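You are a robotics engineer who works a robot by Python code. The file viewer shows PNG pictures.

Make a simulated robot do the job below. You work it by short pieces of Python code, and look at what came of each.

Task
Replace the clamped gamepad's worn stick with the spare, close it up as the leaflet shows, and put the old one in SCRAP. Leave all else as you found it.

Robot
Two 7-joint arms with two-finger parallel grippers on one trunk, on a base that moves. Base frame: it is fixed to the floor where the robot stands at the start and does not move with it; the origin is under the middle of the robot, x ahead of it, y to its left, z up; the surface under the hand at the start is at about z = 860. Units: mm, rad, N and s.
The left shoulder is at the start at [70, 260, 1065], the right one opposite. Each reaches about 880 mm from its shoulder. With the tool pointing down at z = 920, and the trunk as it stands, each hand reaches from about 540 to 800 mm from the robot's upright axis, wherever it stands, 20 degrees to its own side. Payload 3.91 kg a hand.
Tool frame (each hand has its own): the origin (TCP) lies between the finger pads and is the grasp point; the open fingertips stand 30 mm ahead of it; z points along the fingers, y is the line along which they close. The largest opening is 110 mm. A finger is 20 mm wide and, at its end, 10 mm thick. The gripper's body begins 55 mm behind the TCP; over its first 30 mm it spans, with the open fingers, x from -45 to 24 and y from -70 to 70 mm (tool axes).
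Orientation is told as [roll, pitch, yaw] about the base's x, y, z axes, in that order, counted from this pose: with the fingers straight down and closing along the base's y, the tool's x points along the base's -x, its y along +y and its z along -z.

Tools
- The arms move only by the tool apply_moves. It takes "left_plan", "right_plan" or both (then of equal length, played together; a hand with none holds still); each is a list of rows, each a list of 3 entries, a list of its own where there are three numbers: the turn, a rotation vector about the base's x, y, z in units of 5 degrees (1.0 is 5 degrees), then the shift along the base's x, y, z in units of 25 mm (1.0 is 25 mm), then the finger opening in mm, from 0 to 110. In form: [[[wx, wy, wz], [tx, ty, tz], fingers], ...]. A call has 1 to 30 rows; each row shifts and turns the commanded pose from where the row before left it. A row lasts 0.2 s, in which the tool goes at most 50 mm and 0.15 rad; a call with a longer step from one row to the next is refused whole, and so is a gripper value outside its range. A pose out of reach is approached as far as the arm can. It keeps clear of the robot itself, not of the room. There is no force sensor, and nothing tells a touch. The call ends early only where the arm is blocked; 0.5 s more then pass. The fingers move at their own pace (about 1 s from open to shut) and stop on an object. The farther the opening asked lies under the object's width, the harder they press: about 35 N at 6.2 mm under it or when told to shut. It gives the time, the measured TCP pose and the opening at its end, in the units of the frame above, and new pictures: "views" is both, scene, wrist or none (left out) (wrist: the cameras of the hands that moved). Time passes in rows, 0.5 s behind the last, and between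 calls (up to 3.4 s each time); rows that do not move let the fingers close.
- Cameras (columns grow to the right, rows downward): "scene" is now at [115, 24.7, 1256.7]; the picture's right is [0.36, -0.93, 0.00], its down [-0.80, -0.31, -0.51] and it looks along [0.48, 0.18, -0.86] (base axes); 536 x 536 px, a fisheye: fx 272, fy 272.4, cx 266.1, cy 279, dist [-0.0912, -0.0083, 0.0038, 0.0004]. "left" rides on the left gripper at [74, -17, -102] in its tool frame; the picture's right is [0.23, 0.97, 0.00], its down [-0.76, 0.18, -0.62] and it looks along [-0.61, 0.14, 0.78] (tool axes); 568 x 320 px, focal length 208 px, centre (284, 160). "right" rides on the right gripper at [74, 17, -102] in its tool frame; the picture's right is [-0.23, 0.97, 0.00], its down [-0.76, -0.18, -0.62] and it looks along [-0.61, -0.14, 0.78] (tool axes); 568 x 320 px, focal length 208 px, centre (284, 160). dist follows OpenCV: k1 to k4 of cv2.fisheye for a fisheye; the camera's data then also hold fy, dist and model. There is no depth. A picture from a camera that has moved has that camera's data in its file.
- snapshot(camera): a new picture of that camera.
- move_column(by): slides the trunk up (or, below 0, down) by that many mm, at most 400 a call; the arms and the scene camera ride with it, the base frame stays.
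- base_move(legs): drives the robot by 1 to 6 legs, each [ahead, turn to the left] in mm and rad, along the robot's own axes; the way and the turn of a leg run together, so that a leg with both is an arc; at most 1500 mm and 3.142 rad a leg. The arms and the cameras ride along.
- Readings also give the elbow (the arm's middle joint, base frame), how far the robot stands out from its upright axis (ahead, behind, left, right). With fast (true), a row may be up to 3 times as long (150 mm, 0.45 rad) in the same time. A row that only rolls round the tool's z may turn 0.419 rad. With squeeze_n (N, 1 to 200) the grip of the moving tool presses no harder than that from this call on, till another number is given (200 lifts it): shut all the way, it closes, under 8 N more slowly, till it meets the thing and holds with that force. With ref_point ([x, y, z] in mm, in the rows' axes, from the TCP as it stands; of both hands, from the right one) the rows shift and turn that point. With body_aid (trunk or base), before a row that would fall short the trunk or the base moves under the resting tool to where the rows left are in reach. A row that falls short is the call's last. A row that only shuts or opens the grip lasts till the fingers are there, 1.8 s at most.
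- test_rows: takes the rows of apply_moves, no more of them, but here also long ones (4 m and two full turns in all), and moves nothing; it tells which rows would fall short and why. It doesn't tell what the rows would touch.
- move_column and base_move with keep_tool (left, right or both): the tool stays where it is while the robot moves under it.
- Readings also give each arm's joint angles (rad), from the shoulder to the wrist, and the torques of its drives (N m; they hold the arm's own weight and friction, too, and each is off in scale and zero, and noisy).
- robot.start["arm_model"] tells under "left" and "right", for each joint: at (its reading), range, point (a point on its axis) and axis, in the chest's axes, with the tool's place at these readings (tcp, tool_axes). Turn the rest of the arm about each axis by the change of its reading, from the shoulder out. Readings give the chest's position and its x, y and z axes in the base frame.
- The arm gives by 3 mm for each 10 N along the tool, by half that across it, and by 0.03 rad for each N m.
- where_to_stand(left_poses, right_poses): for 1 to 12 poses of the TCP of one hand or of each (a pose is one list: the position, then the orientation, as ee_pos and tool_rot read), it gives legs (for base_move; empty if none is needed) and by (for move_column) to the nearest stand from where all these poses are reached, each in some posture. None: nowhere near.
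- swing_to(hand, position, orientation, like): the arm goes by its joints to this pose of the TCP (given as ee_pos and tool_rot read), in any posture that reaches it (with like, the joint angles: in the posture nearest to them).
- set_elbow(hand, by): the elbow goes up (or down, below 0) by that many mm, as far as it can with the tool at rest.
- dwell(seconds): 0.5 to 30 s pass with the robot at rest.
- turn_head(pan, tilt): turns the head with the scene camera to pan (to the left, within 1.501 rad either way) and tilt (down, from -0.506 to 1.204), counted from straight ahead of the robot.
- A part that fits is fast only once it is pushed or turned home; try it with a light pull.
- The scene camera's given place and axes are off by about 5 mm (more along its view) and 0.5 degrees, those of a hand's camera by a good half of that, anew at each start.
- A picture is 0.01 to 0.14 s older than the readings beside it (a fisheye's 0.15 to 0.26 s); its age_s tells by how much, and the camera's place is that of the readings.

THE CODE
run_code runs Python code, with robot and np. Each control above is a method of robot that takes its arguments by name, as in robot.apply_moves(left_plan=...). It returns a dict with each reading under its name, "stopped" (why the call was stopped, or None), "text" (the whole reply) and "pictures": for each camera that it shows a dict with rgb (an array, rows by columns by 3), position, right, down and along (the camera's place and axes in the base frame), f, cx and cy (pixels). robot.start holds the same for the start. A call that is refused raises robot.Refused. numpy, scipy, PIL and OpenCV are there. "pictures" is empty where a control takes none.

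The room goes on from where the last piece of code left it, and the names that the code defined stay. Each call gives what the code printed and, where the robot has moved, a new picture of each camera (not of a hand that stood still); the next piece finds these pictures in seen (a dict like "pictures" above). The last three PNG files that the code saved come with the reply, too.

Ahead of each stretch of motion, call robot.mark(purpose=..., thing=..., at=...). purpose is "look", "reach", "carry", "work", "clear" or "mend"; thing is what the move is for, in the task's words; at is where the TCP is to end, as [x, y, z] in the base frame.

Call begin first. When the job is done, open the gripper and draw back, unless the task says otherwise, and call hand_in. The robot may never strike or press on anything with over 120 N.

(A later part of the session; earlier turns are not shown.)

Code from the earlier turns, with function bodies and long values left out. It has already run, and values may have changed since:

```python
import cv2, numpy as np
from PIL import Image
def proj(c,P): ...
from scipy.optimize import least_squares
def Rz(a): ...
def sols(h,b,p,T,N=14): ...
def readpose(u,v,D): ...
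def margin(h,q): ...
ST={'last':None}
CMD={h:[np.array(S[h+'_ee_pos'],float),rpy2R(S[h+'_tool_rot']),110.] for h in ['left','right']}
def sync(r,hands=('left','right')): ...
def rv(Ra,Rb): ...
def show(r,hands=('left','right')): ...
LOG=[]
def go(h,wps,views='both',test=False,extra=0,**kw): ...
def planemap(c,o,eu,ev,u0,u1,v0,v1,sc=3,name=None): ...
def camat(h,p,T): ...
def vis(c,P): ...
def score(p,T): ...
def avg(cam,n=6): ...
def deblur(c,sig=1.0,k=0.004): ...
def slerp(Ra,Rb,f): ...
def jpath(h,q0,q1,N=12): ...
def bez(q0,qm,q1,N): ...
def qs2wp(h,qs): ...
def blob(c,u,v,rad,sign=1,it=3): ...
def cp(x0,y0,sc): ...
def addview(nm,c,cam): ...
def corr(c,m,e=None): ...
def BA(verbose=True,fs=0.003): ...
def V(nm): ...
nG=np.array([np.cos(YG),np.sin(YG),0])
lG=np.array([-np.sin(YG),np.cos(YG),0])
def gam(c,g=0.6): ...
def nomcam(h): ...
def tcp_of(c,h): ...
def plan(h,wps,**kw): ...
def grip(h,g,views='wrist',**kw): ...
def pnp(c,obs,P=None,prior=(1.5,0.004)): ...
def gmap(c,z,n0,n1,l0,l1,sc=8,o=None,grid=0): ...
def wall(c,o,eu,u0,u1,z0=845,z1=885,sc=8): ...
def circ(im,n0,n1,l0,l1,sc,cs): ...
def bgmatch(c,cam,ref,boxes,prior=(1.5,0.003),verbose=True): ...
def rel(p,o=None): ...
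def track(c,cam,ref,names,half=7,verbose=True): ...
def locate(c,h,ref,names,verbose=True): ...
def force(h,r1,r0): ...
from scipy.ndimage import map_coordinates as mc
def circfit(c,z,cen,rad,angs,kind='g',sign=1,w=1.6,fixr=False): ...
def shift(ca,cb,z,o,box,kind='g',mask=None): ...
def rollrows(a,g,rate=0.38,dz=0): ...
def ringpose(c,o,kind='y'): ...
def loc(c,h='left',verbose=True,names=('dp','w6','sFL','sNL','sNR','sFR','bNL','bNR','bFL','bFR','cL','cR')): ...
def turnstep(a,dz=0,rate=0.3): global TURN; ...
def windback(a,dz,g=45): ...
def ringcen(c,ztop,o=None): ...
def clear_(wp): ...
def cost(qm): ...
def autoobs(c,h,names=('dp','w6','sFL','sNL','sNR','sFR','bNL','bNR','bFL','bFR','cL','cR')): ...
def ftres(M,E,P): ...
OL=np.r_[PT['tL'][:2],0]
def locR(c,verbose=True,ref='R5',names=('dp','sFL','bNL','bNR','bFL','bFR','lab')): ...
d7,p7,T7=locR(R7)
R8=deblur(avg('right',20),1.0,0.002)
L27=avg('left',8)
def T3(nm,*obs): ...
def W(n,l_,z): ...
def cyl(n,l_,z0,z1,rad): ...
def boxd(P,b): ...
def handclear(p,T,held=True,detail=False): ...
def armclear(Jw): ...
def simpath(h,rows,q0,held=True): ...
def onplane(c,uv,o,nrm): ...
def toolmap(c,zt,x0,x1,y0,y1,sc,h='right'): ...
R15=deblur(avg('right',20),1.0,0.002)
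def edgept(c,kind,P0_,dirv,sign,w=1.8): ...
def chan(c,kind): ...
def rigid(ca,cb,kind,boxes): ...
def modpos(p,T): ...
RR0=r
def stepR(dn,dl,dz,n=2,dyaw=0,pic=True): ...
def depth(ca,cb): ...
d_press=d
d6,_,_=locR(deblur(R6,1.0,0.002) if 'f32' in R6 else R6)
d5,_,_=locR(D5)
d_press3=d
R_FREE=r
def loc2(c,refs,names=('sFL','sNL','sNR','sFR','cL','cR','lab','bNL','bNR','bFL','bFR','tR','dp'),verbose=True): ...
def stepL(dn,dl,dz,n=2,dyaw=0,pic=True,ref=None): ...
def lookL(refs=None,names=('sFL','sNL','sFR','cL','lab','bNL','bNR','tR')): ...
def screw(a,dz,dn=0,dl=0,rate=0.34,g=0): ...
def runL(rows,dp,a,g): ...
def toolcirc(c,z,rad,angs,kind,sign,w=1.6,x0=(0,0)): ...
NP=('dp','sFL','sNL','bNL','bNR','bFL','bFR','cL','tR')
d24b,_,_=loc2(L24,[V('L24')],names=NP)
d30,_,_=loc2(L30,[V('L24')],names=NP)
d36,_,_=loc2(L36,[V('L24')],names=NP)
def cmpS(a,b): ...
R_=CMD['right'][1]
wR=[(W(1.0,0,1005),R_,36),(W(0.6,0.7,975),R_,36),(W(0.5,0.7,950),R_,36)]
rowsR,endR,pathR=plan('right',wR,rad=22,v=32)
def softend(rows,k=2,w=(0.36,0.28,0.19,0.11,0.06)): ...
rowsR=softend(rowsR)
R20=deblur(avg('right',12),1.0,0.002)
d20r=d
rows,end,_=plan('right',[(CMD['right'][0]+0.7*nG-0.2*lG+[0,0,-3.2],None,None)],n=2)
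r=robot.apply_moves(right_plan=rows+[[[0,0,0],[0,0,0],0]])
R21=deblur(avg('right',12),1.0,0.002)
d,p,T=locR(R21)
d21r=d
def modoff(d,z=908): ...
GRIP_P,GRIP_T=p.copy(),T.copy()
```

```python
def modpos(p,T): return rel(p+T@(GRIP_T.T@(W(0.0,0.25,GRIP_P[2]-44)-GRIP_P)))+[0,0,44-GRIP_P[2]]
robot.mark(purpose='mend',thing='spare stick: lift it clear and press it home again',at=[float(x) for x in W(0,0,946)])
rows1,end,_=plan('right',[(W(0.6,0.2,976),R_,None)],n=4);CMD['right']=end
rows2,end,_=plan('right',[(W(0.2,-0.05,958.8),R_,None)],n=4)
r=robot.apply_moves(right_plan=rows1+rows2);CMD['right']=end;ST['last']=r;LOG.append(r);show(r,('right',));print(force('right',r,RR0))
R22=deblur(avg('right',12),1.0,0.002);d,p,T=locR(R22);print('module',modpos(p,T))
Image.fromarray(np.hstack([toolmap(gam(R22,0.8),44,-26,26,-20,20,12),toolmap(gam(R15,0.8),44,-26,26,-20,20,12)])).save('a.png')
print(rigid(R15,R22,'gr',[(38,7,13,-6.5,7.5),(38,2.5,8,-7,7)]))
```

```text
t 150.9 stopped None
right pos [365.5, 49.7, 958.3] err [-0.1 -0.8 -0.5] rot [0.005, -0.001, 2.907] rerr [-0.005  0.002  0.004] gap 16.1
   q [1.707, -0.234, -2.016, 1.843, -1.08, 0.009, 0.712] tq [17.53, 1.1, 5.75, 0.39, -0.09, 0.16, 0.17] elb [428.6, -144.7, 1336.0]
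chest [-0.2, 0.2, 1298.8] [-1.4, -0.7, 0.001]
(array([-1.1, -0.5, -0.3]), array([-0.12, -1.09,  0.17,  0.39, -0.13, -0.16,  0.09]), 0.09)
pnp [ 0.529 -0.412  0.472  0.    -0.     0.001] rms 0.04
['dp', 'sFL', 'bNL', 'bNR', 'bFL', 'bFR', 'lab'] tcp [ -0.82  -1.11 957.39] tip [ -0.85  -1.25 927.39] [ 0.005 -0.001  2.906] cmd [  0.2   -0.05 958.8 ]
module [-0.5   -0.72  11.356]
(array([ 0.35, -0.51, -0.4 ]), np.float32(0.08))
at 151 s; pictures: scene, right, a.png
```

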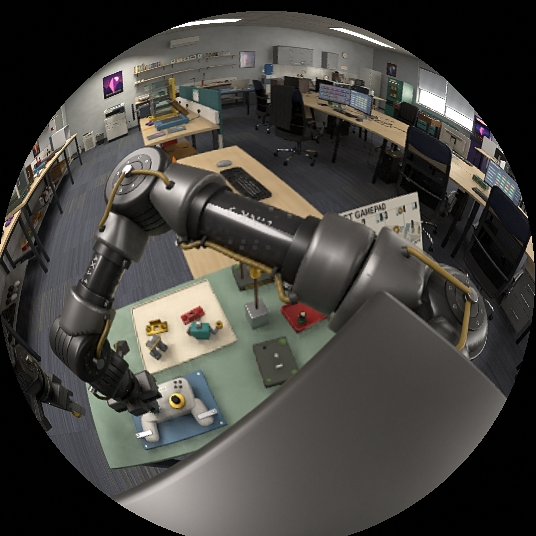

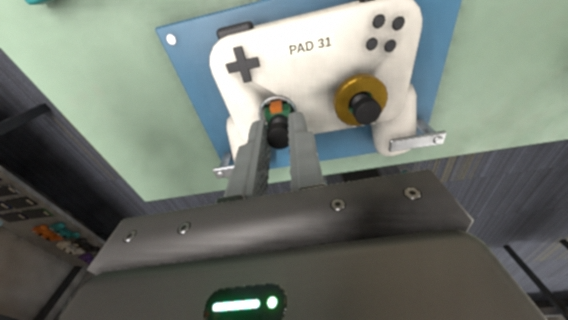

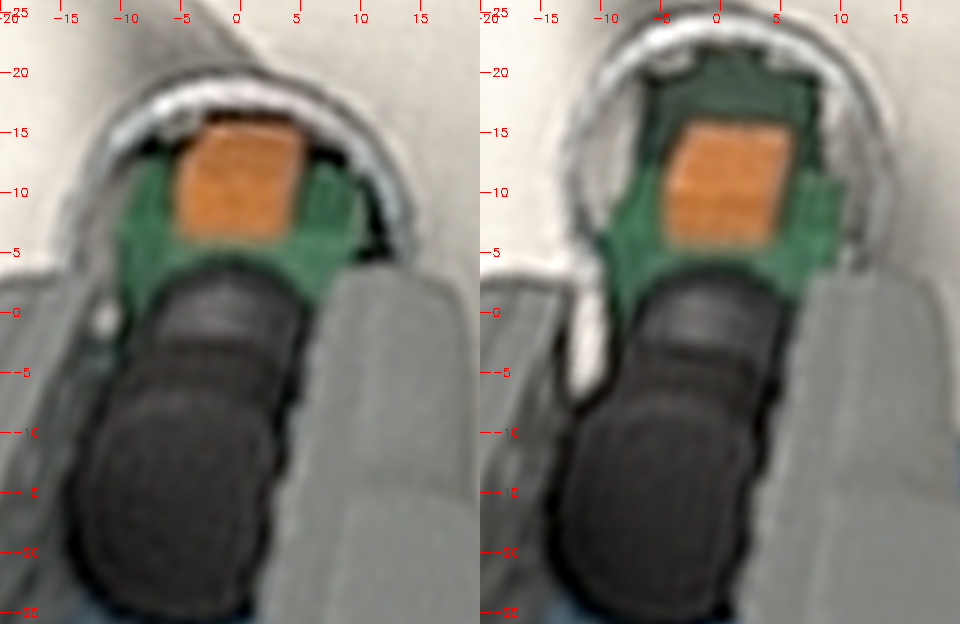

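```python
def pressR(wps,n,rad=1):
    c0=CMD['right'][0].copy()
    r=go('right',[(c0+a*nG+b*lG+[0,0,z],None,None) for a,b,z in wps],n=n,rad=rad,views='none');print('F',force('right',r,RR0))
    c=deblur(avg('right',12),1.0,0.002);d,p,T=locR(c);print('module by TCP',modpos(p,T).round(2),'by picture',modoff(d))
    Image.fromarray(np.hstack([gmap(gam(x,0.8),907.5,-12,22,-20,20,12,OL,5) for x in (d7,d)])).save('a.png')
    return r,d,p,T
r,d,p,T=pressR([(0.2,0.55,-0.3),(0.2,0.55,-3.2)],3)
```

```text
t 151.8 stopped None
right pos [366.4, 49.3, 953.1] err [ 0.5 -1.7 -2.5] rot [0.003, 0.001, 2.907] rerr [-0.003 -0.     0.004] gap 16.1
   q [1.7, -0.234, -2.023, 1.834, -1.077, 0.003, 0.705] tq [18.0, 1.32, 5.99, -0.06, -0.13, 0.14, 0.12] elb [429.8, -146.1, 1331.8]
chest [-0.3, 0.2, 1298.7] [-1.4, -0.7, 0.001]
F (array([-0.7, -0.3,  0.9]), array([-0.17, -1.05,  0.16,  0.12, -0.13, -0.09,  0.04]), 0.04)
pnp [ 0.642  0.337  0.719  0.001 -0.    -0.001] rms 0.09
['dp', 'sFL', 'bNL', 'bNR', 'bFL', 'bFR', 'lab'] tcp [ -0.05  -0.65 953.4 ] tip [  0.    -0.82 923.4 ] [0.006 0.002 2.907] cmd [  0.4   0.5 955.6]
module by TCP [ 0.4  -0.31  7.37] by picture (array([-2.96,  0.59]), array([-0.06,  0.08]))
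at 152 s; pictures: scene, right, a.png
```

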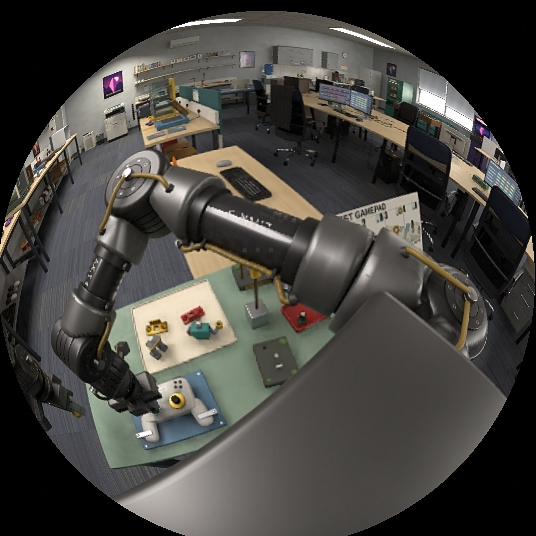

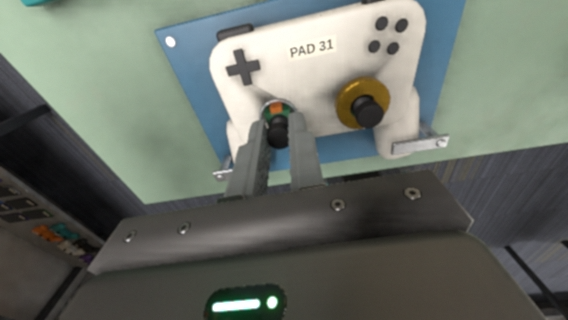

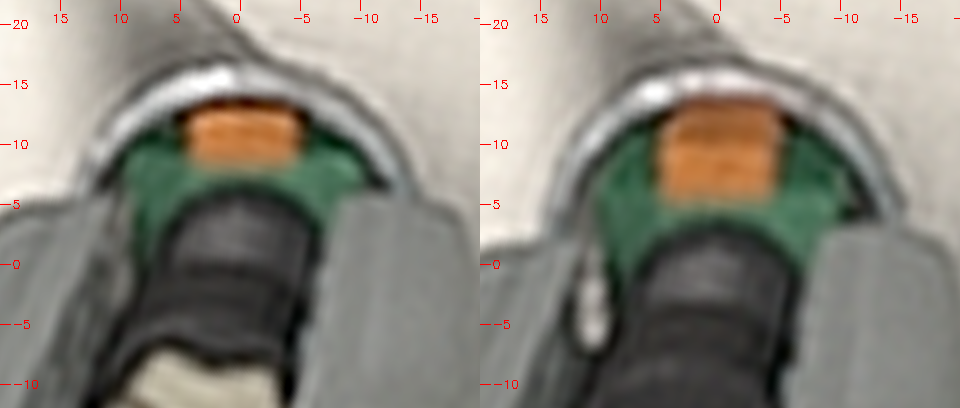

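```python
r,d,p,T=pressR([(-0.2,0,-0.8),(-0.25,0,-6.0)],4); d_pre=d
```

```text
t 152.7 stopped None
right pos [364.6, 51.8, 953.8] err [-1.1  0.8  4.2] rot [0.002, 0.004, 2.906] rerr [-0.003 -0.003  0.003] gap 16.1
   q [1.696, -0.237, -2.023, 1.834, -1.079, -0.002, 0.707] tq [13.36, -0.15, 4.05, 0.14, 0.45, 0.55, 0.07] elb [429.4, -145.6, 1331.8]
chest [-0.6, 0.1, 1298.9] [-1.4, -0.7, 0.001]
F (array([ -3.2,   0.3, -11.1]), array([-0.47, -1.03,  0.24, -0.43, -0.14,  0.04, -0.01]), -0.01)
pnp [ 1.617 -0.335 -0.011  0.    -0.     0.001] rms 0.04
['dp', 'sFL', 'bNL', 'bNR', 'bFL', 'bFR', 'lab'] tcp [ -0.7   -0.35 953.09] tip [ -0.63  -0.43 923.09] [0.003 0.002 2.905] cmd [  0.15   0.5  949.6 ]
module by TCP [-0.23  0.14  7.06] by picture (array([-3.54,  1.06]), array([0.03, 0.09]))
at 153 s; pictures: scene, a.png
```

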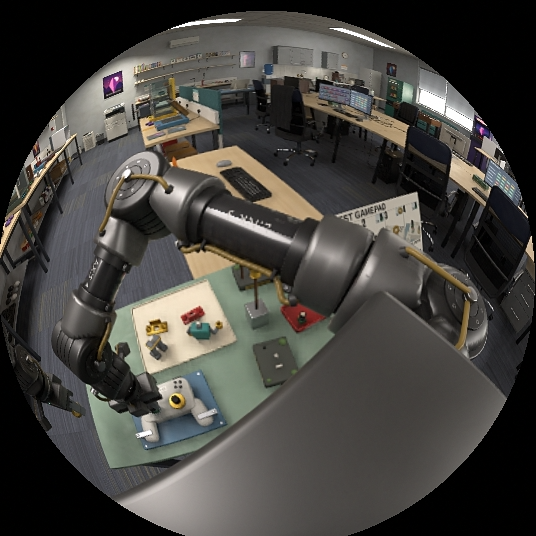

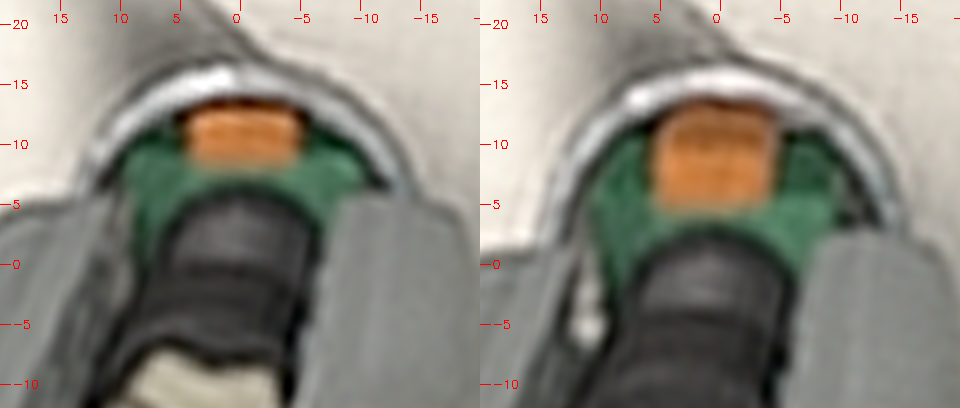

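```python
r,d,p,T=pressR([(0.3,0,3.2),(0.7,-0.1,3.2)],3)
```

```text
t 153.5 stopped None
right pos [365.6, 50.6, 951.1] err [-0.7 -0.1 -1.7] rot [0.001, 0.002, 2.906] rerr [-0.001 -0.002  0.003] gap 16.1
   q [1.695, -0.236, -2.025, 1.834, -1.077, -0.005, 0.707] tq [18.73, 1.82, 6.46, 0.98, -0.02, 0.67, 0.01] elb [434.0, -142.8, 1329.5]
chest [-0.1, 0.5, 1298.6] [-1.4, -0.7, 0.001]
F (array([-2.6, -2.1,  4.7]), array([ 0.25, -0.28, -0.07,  0.26, -0.01, -0.07, -0.07]), -0.07)
pnp [0.203 0.789 0.318 0.    0.    0.001] rms 0.06
['dp', 'sFL', 'bNL', 'bNR', 'bFL', 'bFR', 'lab'] tcp [ -0.59  -0.39 951.55] tip [ -0.53  -0.43 921.55] [0.001 0.002 2.905] cmd [  0.85   0.4  952.8 ]
module by TCP [-0.13  0.15  5.52] by picture (array([-2.58,  0.69]), array([-0.09,  0.08]))
at 154 s; pictures: scene, a.png
```

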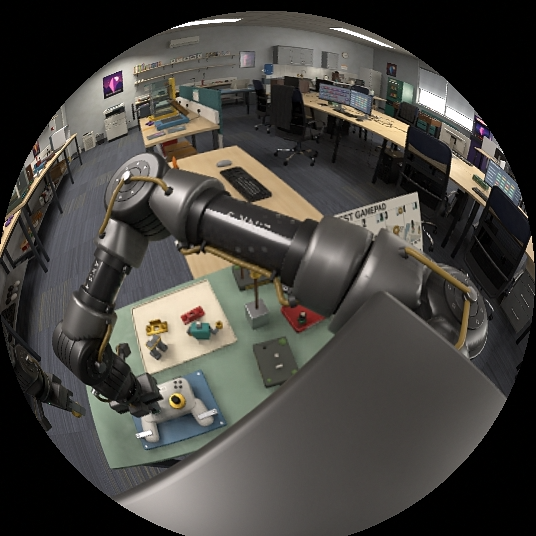

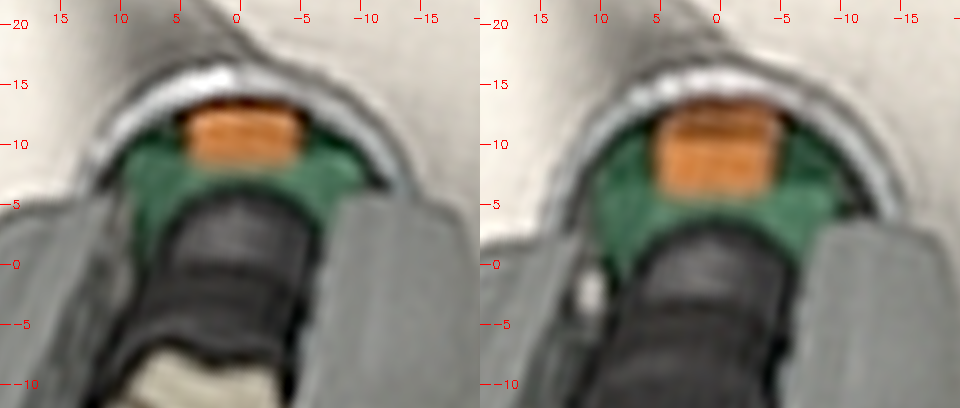

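```python
r,d,p,T=pressR([(0,0,-4.0)],3); d_pre=d
```

```text
t 154.4 stopped None
right pos [365.9, 49.8, 947.6] err [-0.4 -0.9 -1.2] rot [0.0, -0.001, 2.907] rerr [0.    0.001 0.004] gap 16.1
   q [1.688, -0.232, -2.028, 1.831, -1.073, -0.009, 0.7] tq [17.65, 2.55, 4.56, 0.3, -0.74, 0.49, 0.02] elb [430.6, -146.5, 1326.2]
chest [0.3, 1.3, 1297.8] [-1.4, -0.7, 0.001]
F (array([-0.1, -3.2, -0.2]), array([-0.1 , -0.46,  0.07,  0.  , -0.06, -0.03, -0.06]), -0.06)
pnp [0.122 0.62  0.046 0.    0.    0.   ] rms 0.04
['dp', 'sFL', 'bNL', 'bNR', 'bFL', 'bFR', 'lab'] tcp [ -0.22  -0.48 948.63] tip [ -0.3   -0.47 918.63] [-0.    -0.002  2.905] cmd [  0.85   0.4  948.8 ]
module by TCP [0.04 0.13 2.6 ] by picture (array([-1.12,  0.43]), array([-0.08, -0.02]))
at 154 s; pictures: scene, right, a.png
```

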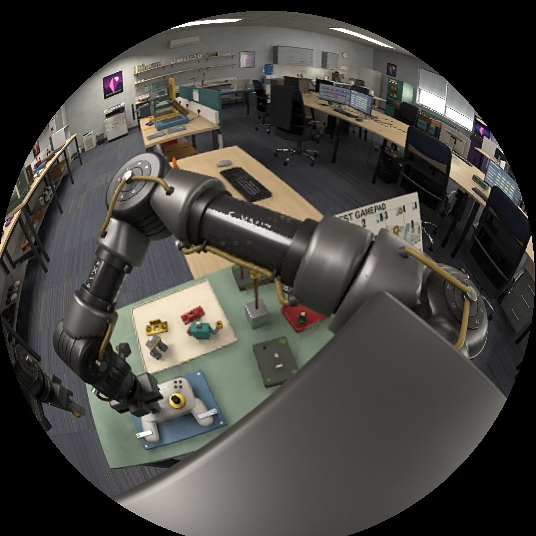

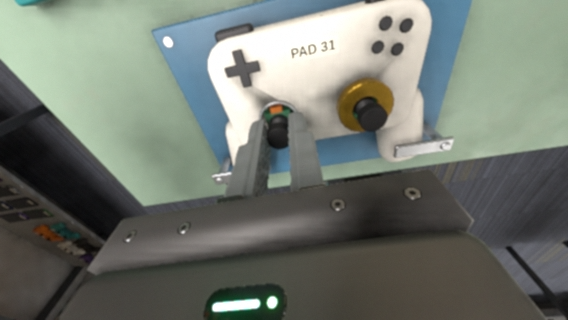

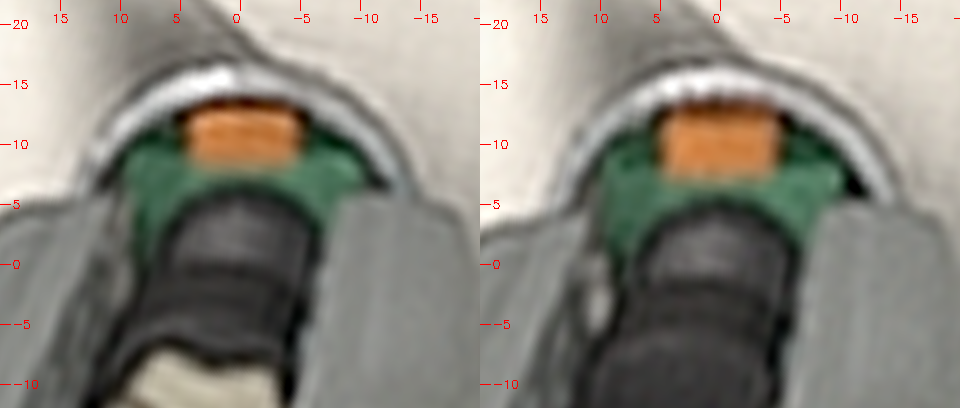

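```python
for i in (60,61,62,63,64): print(i,LOG[i]['right_joint torques'],LOG[i]['right_tool_rot'])
r,d,p,T=pressR([(0,0.9,-1.0)],2)
```

```text
60 [18.08, 2.45, 5.85, -0.75, -0.08, 0.08, 0.13] [0.005, 0.0, 2.906]
61 [18.14, 2.21, 5.89, -0.95, -0.04, 0.17, 0.09] [0.005, 0.0, 2.906]
62 [13.97, 1.79, 2.38, -0.08, -0.42, 0.42, 0.07] [-0.001, -0.002, 2.907]
63 [19.01, 2.33, 5.35, 0.0, -0.56, 0.54, 0.11] [0.0, -0.002, 2.905]
64 [18.41, 2.92, 6.06, -1.06, -0.16, 0.22, 0.06] [0.003, 0.0, 2.907]
t 155.1 stopped None
right pos [365.8, 52.1, 947.2] err [-0.7  0.5 -0.6] rot [0.005, -0.001, 2.907] rerr [-0.005  0.002  0.004] gap 16.1
   q [1.686, -0.239, -2.032, 1.819, -1.075, -0.002, 0.695] tq [19.33, 1.26, 6.46, -0.57, -0.11, 0.15, 0.06] elb [429.4, -147.0, 1323.2]
chest [0.3, 0.8, 1297.8] [-1.4, -0.7, 0.001]
F (array([-0.3, -0. ,  3.7]), array([ 0.21, -1.28, -0.02, -0.19, -0.1 , -0.  , -0.02]), -0.02)
pnp [ 0.987  0.566 -0.151  0.001 -0.001  0.   ] rms 0.07
['dp', 'sFL', 'bNL', 'bNR', 'bFL', 'bFR', 'lab'] tcp [  0.22   0.62 947.34] tip [  0.18   0.39 917.34] [ 0.008 -0.002  2.906] cmd [  0.85   1.3  947.8 ]
module by TCP [0.54 0.88 1.31] by picture (array([-0.06,  0.96]), array([-0.03,  0.2 ]))
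at 155 s; pictures: scene, a.png
```

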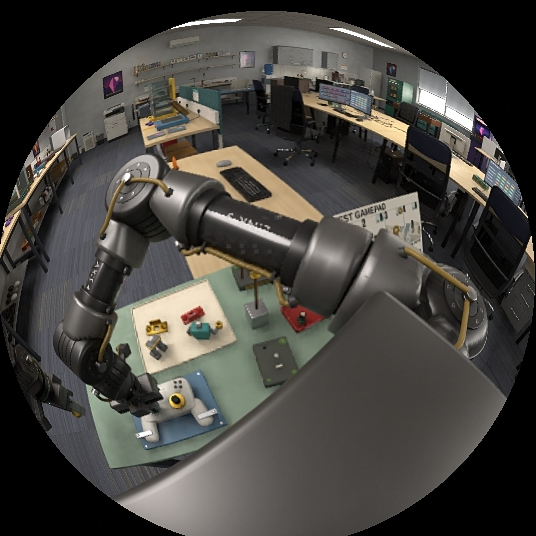

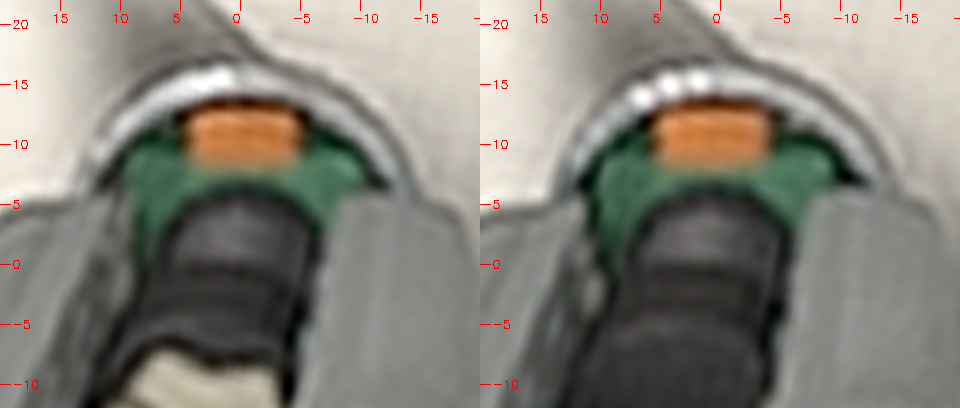

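```python
d_pre2=d
def rigidW(ca,cb,z,o,box,kind,mask,dzb=0):
    ga,gb=chan(ca,kind),chan(cb,kind);N,L_=np.meshgrid(np.arange(box[0],box[1],0.25),np.arange(box[2],box[3],0.25));m=mask(N,L_);N=N[m];L_=L_[m]
    def smp(g,c,N,L_,z):
        uv=proj(c,np.r_[o[:2],z]+N[:,None]*nG+L_[:,None]*lG);v=mc(g,[uv[:,1],uv[:,0]],order=3,mode='nearest');return (v-v.mean())/v.std()
    a=smp(ga,ca,N,L_,z)
    s=least_squares(lambda x:smp(gb,cb,N+x[0]-L_*x[2]/57.3,L_+x[1]+N*x[2]/57.3,z+dzb)-a,[0.01,0.01,0.01],loss='soft_l1',f_scale=0.3);return s.x.round(2)
mk=lambda N,L_:(np.hypot(N,L_)<13.2)
for nm,x,dz in (('d6',d6,0),('d7',d7,0),('press2',d_press,0),('press3',d_press3,0),('R20',d20r,0),('R21',d21r,0),('pre',d_pre,2.6),('now',d_pre2,1.3)):
    print(nm,rigidW(d5,x,907.7,OL,(5.5,13,-11,11),'gr',mk,dz),'collar',shift(d5,x,907,OL,(-17,18,-17,17),'g',mask=lambda N,L:(abs(np.hypot(N,L)-15.8)<1.5)&(N>7)))
print('left cam, old->seated',rigidW(d24b,d30,907.7,OL,(-12,14,-2,12),'gr',lambda N,L_:np.hypot(N,L_)<14.2),'old->loose',rigidW(d24b,d36,907.7,OL,(-12,14,-2,12),'gr',lambda N,L_:np.hypot(N,L_)<14.2))
d8b,_,_=locR(R8)
Image.fromarray(np.hstack([gmap(gam(x,0.7),z,-18,18,-18,18,14,OL,5) for x,z in ((d8b,903.9),(loc2(L27,[V('L24')],names=NP)[0],903.9))])).save('a.png')
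```

```text
d6 [ 0.25  0.36 -1.21] collar [0.12 0.38]
d7 [ 0.06 -0.29  0.64] collar [0.13 0.17]
press2 [0.46 0.46 0.96] collar [0.09 0.42]
press3 [ 0.21 -0.48  1.78] collar [0.19 0.26]
R20 [0.   0.59 0.32] collar [0.06 0.28]
R21 [ 0.06 -0.11  1.02] collar [0.06 0.18]
pre [ 0.18 -0.61  2.2 ] collar [0.03 0.17]
now [0.62 0.3  1.72] collar [0.12 0.41]
left cam, old->seated [ 0.13 -0.18  0.19] old->loose [-0.16  0.59 -0.69]
pnp [ 1.386  0.473  0.926  0.001 -0.     0.001] rms 0.06
['dp', 'sFL', 'bNL', 'bNR', 'bFL', 'bFR', 'lab'] tcp [ -0.32  -1.03 973.54] tip [ -0.47  -1.16 943.54] [ 0.004 -0.005  2.877] cmd [  0.85   1.3  947.8 ]
pnp [-0.311  0.699  0.965  0.    -0.     0.   ] rms 0.15
['dp', 'sFL', 'sNL', 'bFL', 'cL'] tcp [  19.07  196.88 1010.82] ring [ 18.83 196.74 989.32] [-0.002 -0.003 -0.746] cmd [  20.  195. 1010.]
at 155 s; pictures: a.png
```

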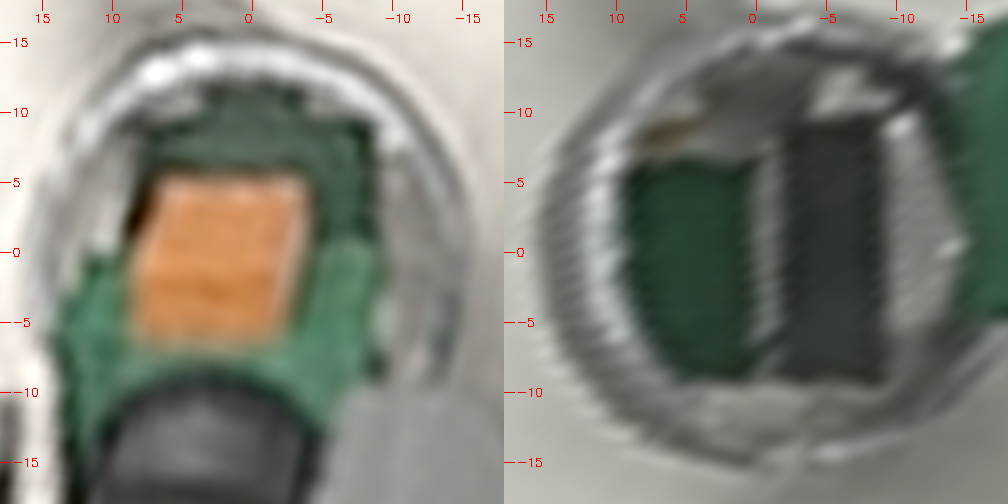

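```python
c0=CMD['right'][0].copy();R2_=Rz(-0.017)@CMD['right'][1]
rows1,end,_=plan('right',[(c0-0.35*nG-0.3*lG+[0,0,-0.2],R2_,None)],n=2);CMD['right']=end
rows2,end,_=plan('right',[(end[0]+[0,0,-9.0],None,None)],n=6)
r=robot.apply_moves(right_plan=rows1+rows2);CMD['right']=end;ST['last']=r;LOG.append(r);show(r,('right',));print(force('right',r,RR0))
def lookR(dz=0):
    c=deblur(avg('right',14),1.0,0.002);d,p,T=locR(c);print('module by TCP',modpos(p,T).round(2),'by picture',modoff(d),'rigid',rigidW(d5,d,907.7,OL,(5.5,13,-11,11),'gr',mk,dz))
    Image.fromarray(np.hstack([gmap(gam(x,0.8),907.5,-12,22,-20,20,12,OL,5) for x in (d7,d)])).save('a.png');return d,p,T
d,p,T=lookR();d_press4=d
```

```text
t 156.8 stopped None
right pos [363.9, 50.4, 945.4] err [-2.2 -1.   6.8] rot [0.0, 0.008, 2.888] rerr [-0.002 -0.008  0.002] gap 16.2
   q [1.679, -0.241, -2.032, 1.82, -1.079, -0.019, 0.717] tq [10.45, -0.51, 2.89, 0.73, 0.98, 0.43, 0.18] elb [428.2, -140.6, 1323.1]
chest [-0.1, -0.2, 1300.6] [-1.4, -0.7, 0.001]
(array([ -4.4,   1.8, -19.4]), array([-0.62, -0.5 ,  0.29,  0.07, -0.12, -0.08,  0.1 ]), 0.1)
pnp [-0.593  0.499 -1.08   0.     0.    -0.   ] rms 0.05
['dp', 'sFL', 'bNL', 'bNR', 'bFL', 'bFR', 'lab'] tcp [ -0.86   0.57 945.7 ] tip [ -0.61   0.56 915.7 ] [0.001 0.008 2.889] cmd [  0.5   1.  938.6]
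module by TCP [-0.12  1.14 -0.32] by picture (array([-0.11,  0.73]), array([ 0.01, -0.01])) rigid [-0.05  0.61 -0.15]
at 157 s; pictures: scene, a.png
```

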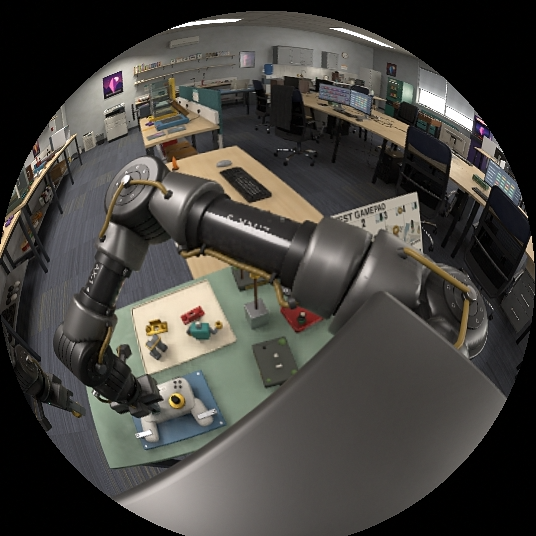

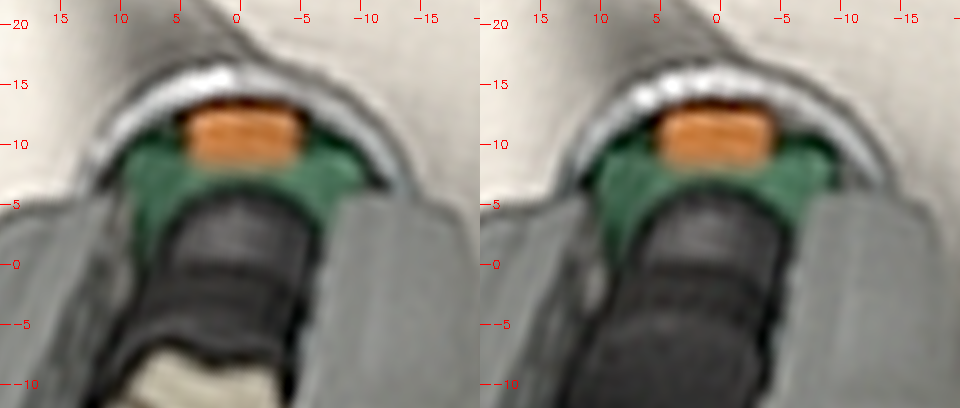

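```python
c0=CMD['right'][0].copy()
r=go('right',[(c0+0.3*nG-0.2*lG+[0,0,8.0],None,None),(c0+0.6*nG-0.75*lG+[0,0,8.8],None,None)],n=5,rad=1,views='none');print(force('right',r,RR0))
d,p,T=lookR()
```

```text
t 158.2 stopped None
right pos [365.5, 51.8, 947.7] err [-1.   1.3  0.3] rot [0.001, 0.002, 2.888] rerr [-0.001 -0.002  0.002] gap 16.1
   q [1.682, -0.237, -2.026, 1.826, -1.08, -0.014, 0.717] tq [19.04, 2.21, 6.66, -0.19, 0.01, 0.33, 0.04] elb [433.9, -144.0, 1324.6]
chest [0.9, -0.4, 1298.3] [-1.4, -0.7, 0.001]
(array([-1.1, -0.5,  4.4]), array([-0.01, -0.17,  0.01, -0.12, -0.01,  0.02, -0.04]), -0.04)
pnp [ 0.531  0.483  0.241  0.001 -0.     0.001] rms 0.06
['dp', 'sFL', 'bNL', 'bNR', 'bFL', 'bFR', 'lab'] tcp [ -0.57   0.56 947.32] tip [ -0.48   0.53 917.32] [0.001 0.003 2.889] cmd [  1.1    0.25 947.4 ]
module by TCP [-0.06  1.11  1.29] by picture (array([-0.71,  0.89]), array([-0.06,  0.19])) rigid [-0.65  0.78 -0.04]
at 158 s; pictures: scene, a.png
```

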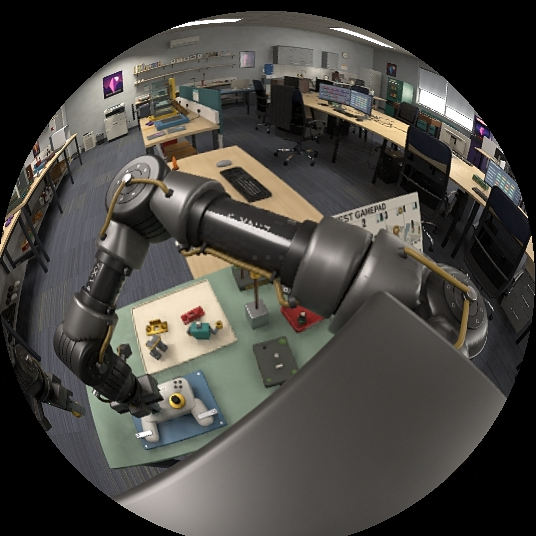

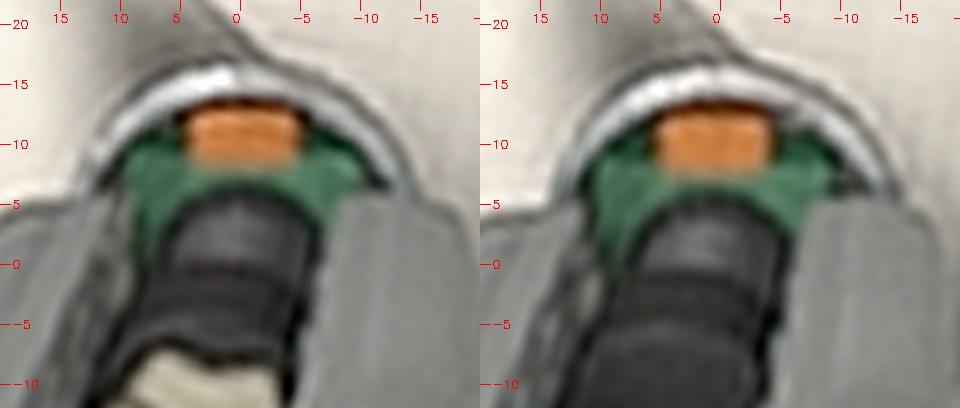

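```python
r=go('right',[(CMD['right'][0]+0.15*nG-0.55*lG+[0,0,-0.4],None,None)],n=2,views='none');print(force('right',r,RR0))
d,p,T=lookR()
```

```text
t 159.1 stopped None
right pos [365.7, 51.5, 947.4] err [-0.8  1.5  0.4] rot [-0.005, -0.003, 2.891] rerr [0.006 0.002 0.005] gap 16.1
   q [1.681, -0.229, -2.025, 1.831, -1.077, -0.016, 0.712] tq [18.02, 2.83, 5.26, 0.53, -1.03, 0.78, 0.13] elb [432.5, -150.1, 1324.6]
chest [0.4, 0.7, 1298.9] [-1.4, -0.7, 0.001]
(array([-0.5, -4.8,  3.8]), array([-0.62, -0.43,  0.28, -0.2 , -0.11, -0.  ,  0.05]), 0.05)
pnp [ 1.212 -0.358  0.317  0.    -0.001  0.   ] rms 0.06
['dp', 'sFL', 'bNL', 'bNR', 'bFL', 'bFR', 'lab'] tcp [ -0.02  -0.19 947.56] tip [ -0.07  -0.15 917.56] [-0.001 -0.002  2.892] cmd [  1.25  -0.3  947.  ]
module by TCP [0.29 0.46 1.53] by picture (array([-0.48,  0.28]), array([-0.06,  0.3 ])) rigid [-0.39  0.03  0.55]
at 159 s; pictures: scene, a.png
```

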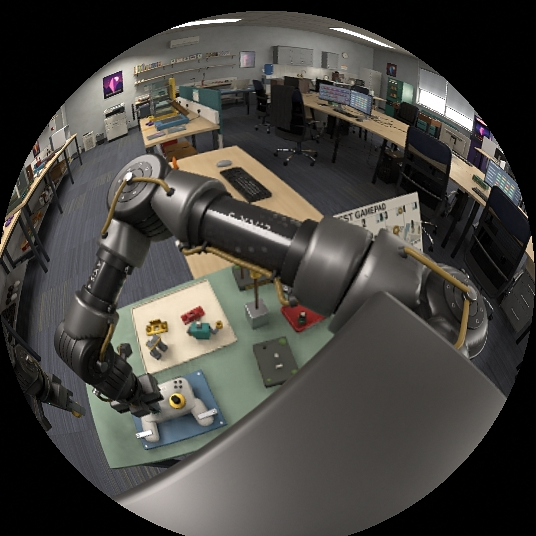

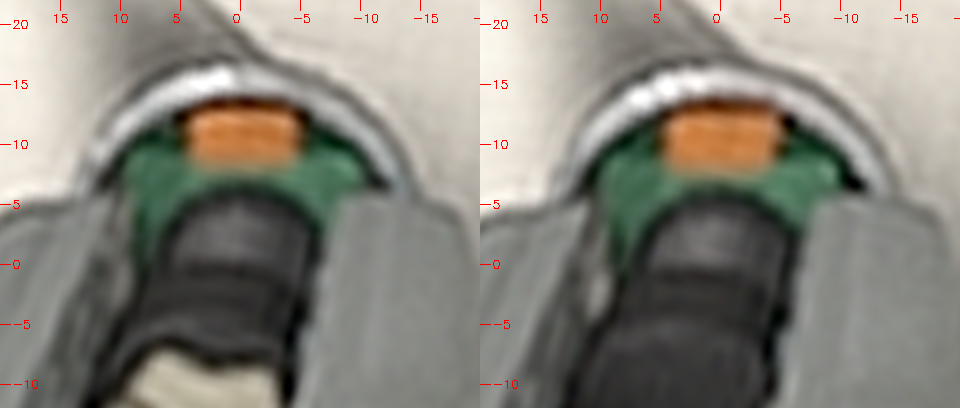

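```python
c0=CMD['right'][0].copy()
rows1,end,_=plan('right',[(c0+0.75*lG-0.1*nG+[0,0,-0.5],None,None)],n=2);CMD['right']=end
rows2,end,_=plan('right',[(end[0]+[0,0,-7.5],None,None)],n=5)
r=robot.apply_moves(right_plan=rows1+rows2);CMD['right']=end;ST['last']=r;LOG.append(r);show(r,('right',));print(force('right',r,RR0))
d,p,T=lookR();d_press5=d
```

```text
t 160.5 stopped None
right pos [365.0, 50.5, 945.4] err [-1.6 -0.2  6.4] rot [0.001, 0.002, 2.891] rerr [-0.001 -0.002  0.005] gap 16.1
   q [1.676, -0.237, -2.03, 1.815, -1.082, -0.014, 0.707] tq [12.19, 0.47, 2.06, 0.02, 0.27, 0.16, 0.1] elb [433.1, -143.1, 1323.8]
chest [-1.8, -0.2, 1298.5] [-1.4, -0.7, 0.001]
(array([ -1.4,   0.8, -18.1]), array([-0.16, -0.82,  0.11, -0.  , -0.1 , -0.05,  0.02]), 0.02)
pnp [ 0.402  0.264  0.792  0.    -0.    -0.001] rms 0.07
['dp', 'sFL', 'bNL', 'bNR', 'bFL', 'bFR', 'lab'] tcp [ -0.59   0.15 945.68] tip [ -0.53   0.02 915.68] [0.004 0.002 2.89 ] cmd [  1.15   0.45 939.  ]
module by TCP [-0.12  0.56 -0.35] by picture (array([-0.03,  0.11]), array([-0.09,  0.16])) rigid [ 0.06 -0.08  0.23]
at 161 s; pictures: scene, a.png
```

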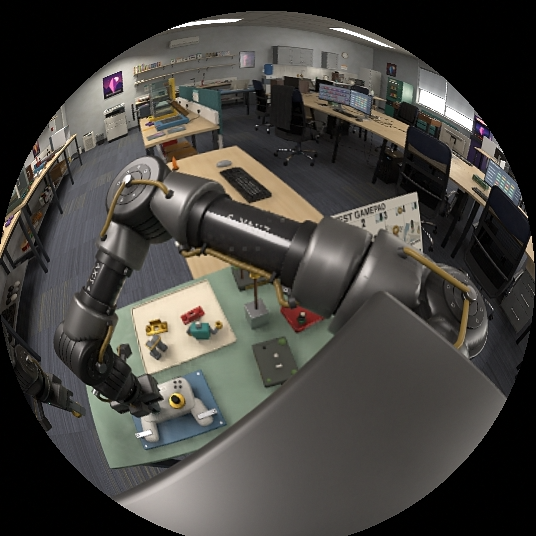

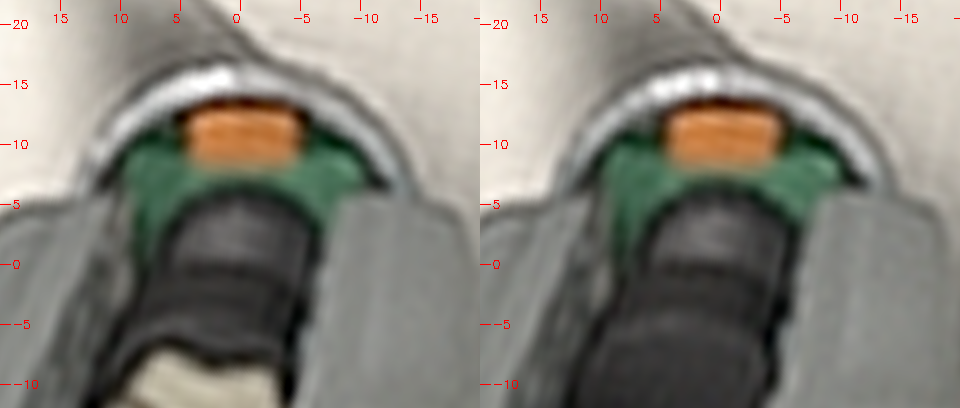

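```python
robot.mark(purpose='clear',thing='spare stick: let go and draw back',at=[float(x) for x in W(70,-225,1080)])
R_=CMD['right'][1]
rows0,end,_=plan('right',[(CMD['right'][0]+[0,0,6.2],None,None)],n=2);CMD['right']=end;CMD['right'][2]=36
rowsR,endR,pathR=plan('right',[(W(0.8,0.3,1000),R_,36),(W(70,-225,1080),R_,36)],rad=25)
r=robot.apply_moves(right_plan=rows0+[[[0,0,0],[0,0,0],36]]+rowsR);CMD['right']=endR;ST['last']=r;LOG.append(r);show(r)
L37=avg('left',16);d37,p,T=loc2(L37,[V('L24')],names=NP)
print('old->now',cmpS(d24b,d37))
robot.mark(purpose='carry',thing='brass ring: back over the new stick',at=[float(x) for x in W(0,0,966)])
rowsL,endL,_=plan('left',[(W(0.6,0,1000),None,None),(W(0.6,-0.9,968),None,None)],rad=22,v=32)
rowsL=softend(rowsL,2,(0.3,0.24,0.18,0.13,0.09,0.06))
r=robot.apply_moves(left_plan=rowsL);CMD['left']=endL;ST['last']=r;LOG.append(r);show(r,('left',));print(force('left',r,R_FREE))
d,p,T=lookL()
```

```text
t 163.8 stopped None
left pos [436.6, 235.5, 1012.9] err [-0.3  2.4  2.9] rot [-0.009, -0.003, -0.642] rerr [-0.009  0.003 -0.   ] gap 37.2
   q [1.812, 0.599, -2.023, 2.149, -1.194, 0.003, 2.433] tq [18.58, -1.34, 7.38, -0.4, -0.2, 0.14, 0.03] elb [391.8, 449.8, 1361.9]
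right pos [371.4, -188.9, 1078.1] err [-1.2 -4.  -1.9] rot [-0.001, 0.001, 2.891] rerr [ 0.001 -0.001  0.005] gap 36.2
   q [2.011, 0.464, -1.983, 2.429, -1.145, 0.105, 0.586] tq [17.36, -1.0, 5.1, -1.38, -0.16, 0.24, 0.12] elb [394.3, -404.4, 1436.5]
chest [1.1, -0.3, 1299.0] [-1.4, -0.7, 0.001]
pnp [-0.104  0.69   0.417  0.     0.    -0.   ] rms 0.08
['dp', 'sFL', 'bNL', 'bNR', 'bFL', 'bFR', 'cL', 'tR'] tcp [  19.78  196.58 1013.47] ring [ 19.46 196.33 991.97] [-0.007  0.    -0.642] cmd [  20.  195. 1010.]
old->now {'cap': array([-0.12, -0.07]), 'base': array([-0.07,  0.03]), 'collar': array([0.01, 0.06]), 'right': array([ 0.09, -0.1 ])}
t 166.8 stopped None
left pos [365.6, 51.0, 968.5] err [-0.1  1.4  0.5] rot [-0.009, -0.003, -0.642] rerr [-0.009  0.003 -0.   ] gap 37.2
   q [1.656, 0.063, -1.946, 2.115, -1.199, -0.113, 2.943] tq [18.65, 0.16, 7.92, 0.21, -0.2, -0.02, 0.05] elb [452.2, 253.2, 1320.7]
chest [0.3, -0.7, 1299.9] [-1.4, -0.7, 0.001]
(array([ 0.6,  0.2, -0.4]), array([-0.09, -0.43,  0.07, -0.21, -0.04,  0.04,  0.04]), 0.04)
pnp [ 0.641 -0.289  0.656  0.001  0.    -0.001] rms 0.15
['sFL', 'sFR', 'cL', 'bNR', 'tR'] tcp [  0.82   0.2  967.68] ring [  0.49  -0.05 946.18] [-0.007  0.001 -0.641] cmd [  0.6  -0.9 968. ]
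at 167 s; pictures: scene, right, left, a.png
```

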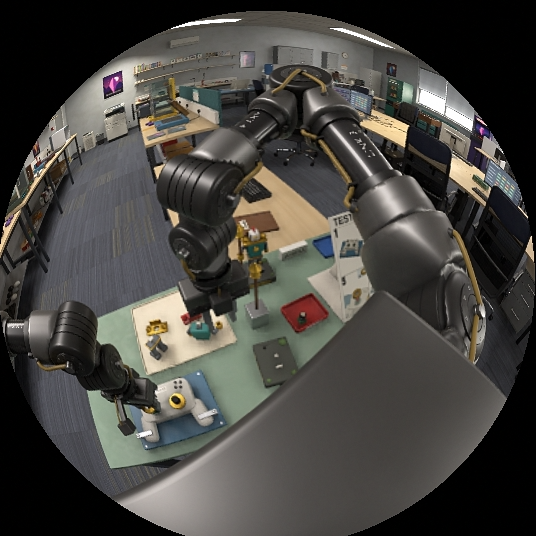

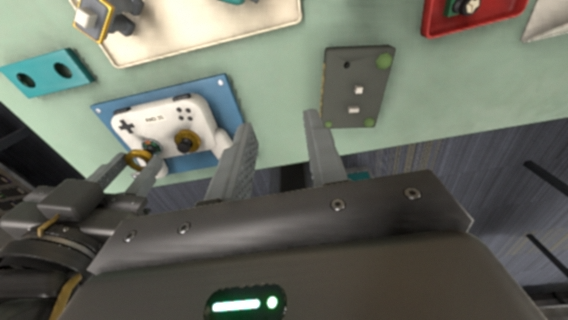

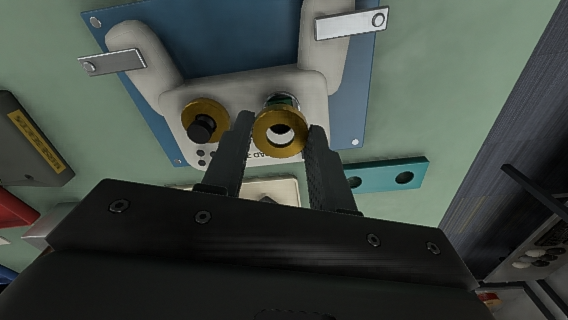

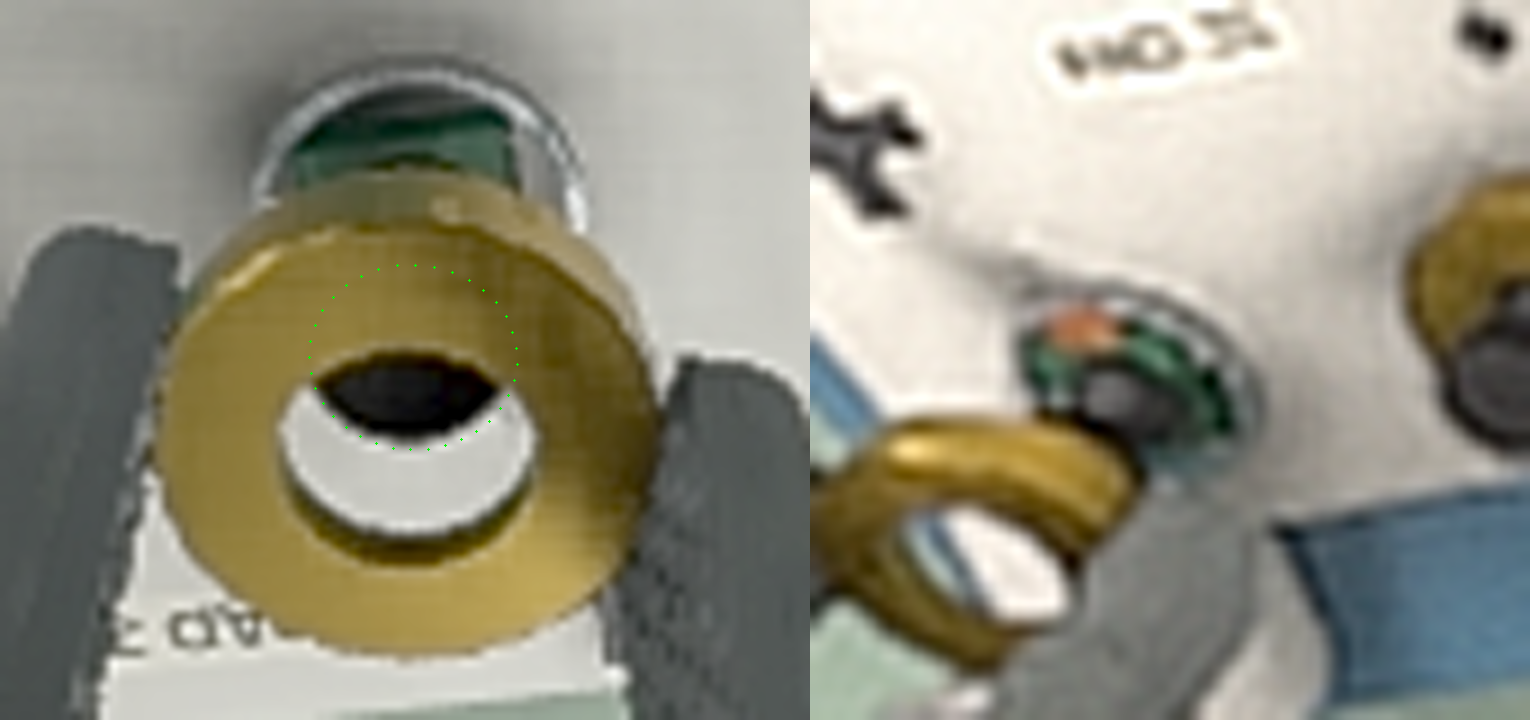

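```python
r=go('left',[(CMD['left'][0]-0.4*nG+0.15*lG+[0,0,-7.5],None,None)],n=4,views='none');print(force('left',r,R_FREE))
d,p,T=lookL()
print('cap',circfit(d,930.3,OL,8.6,np.arange(-75,60,4),'g',1,w=1.8,fixr=True))
```

```text
t 167.7 stopped None
left pos [364.4, 50.8, 961.5] err [-1.  1.  1.] rot [-0.009, -0.003, -0.642] rerr [-0.009  0.003 -0.   ] gap 37.2
   q [1.655, 0.054, -1.97, 2.114, -1.178, -0.127, 2.946] tq [18.34, 0.46, 7.96, 0.11, -0.2, 0.09, 0.03] elb [445.8, 250.8, 1320.8]
chest [0.4, 0.6, 1299.1] [-1.4, -0.7, 0.001]
(array([ 0.3,  0.2, -0.4]), array([-0.3 , -0.11,  0.18, -0.41, -0.04,  0.1 ,  0.02]), 0.02)
pnp [-0.411 -0.916 -0.855  0.001  0.001 -0.   ] rms 0.12
['sFL', 'sFR', 'cL', 'bNR', 'tR'] tcp [ -1.22  -0.2  960.99] ring [ -1.55  -0.46 939.49] [-0.007  0.001 -0.642] cmd [  0.2   -0.75 960.5 ]
cap (array([-0.28, -0.39,  8.6 ]), np.float64(0.13), 34)
at 168 s; pictures: scene, left, a.png
```

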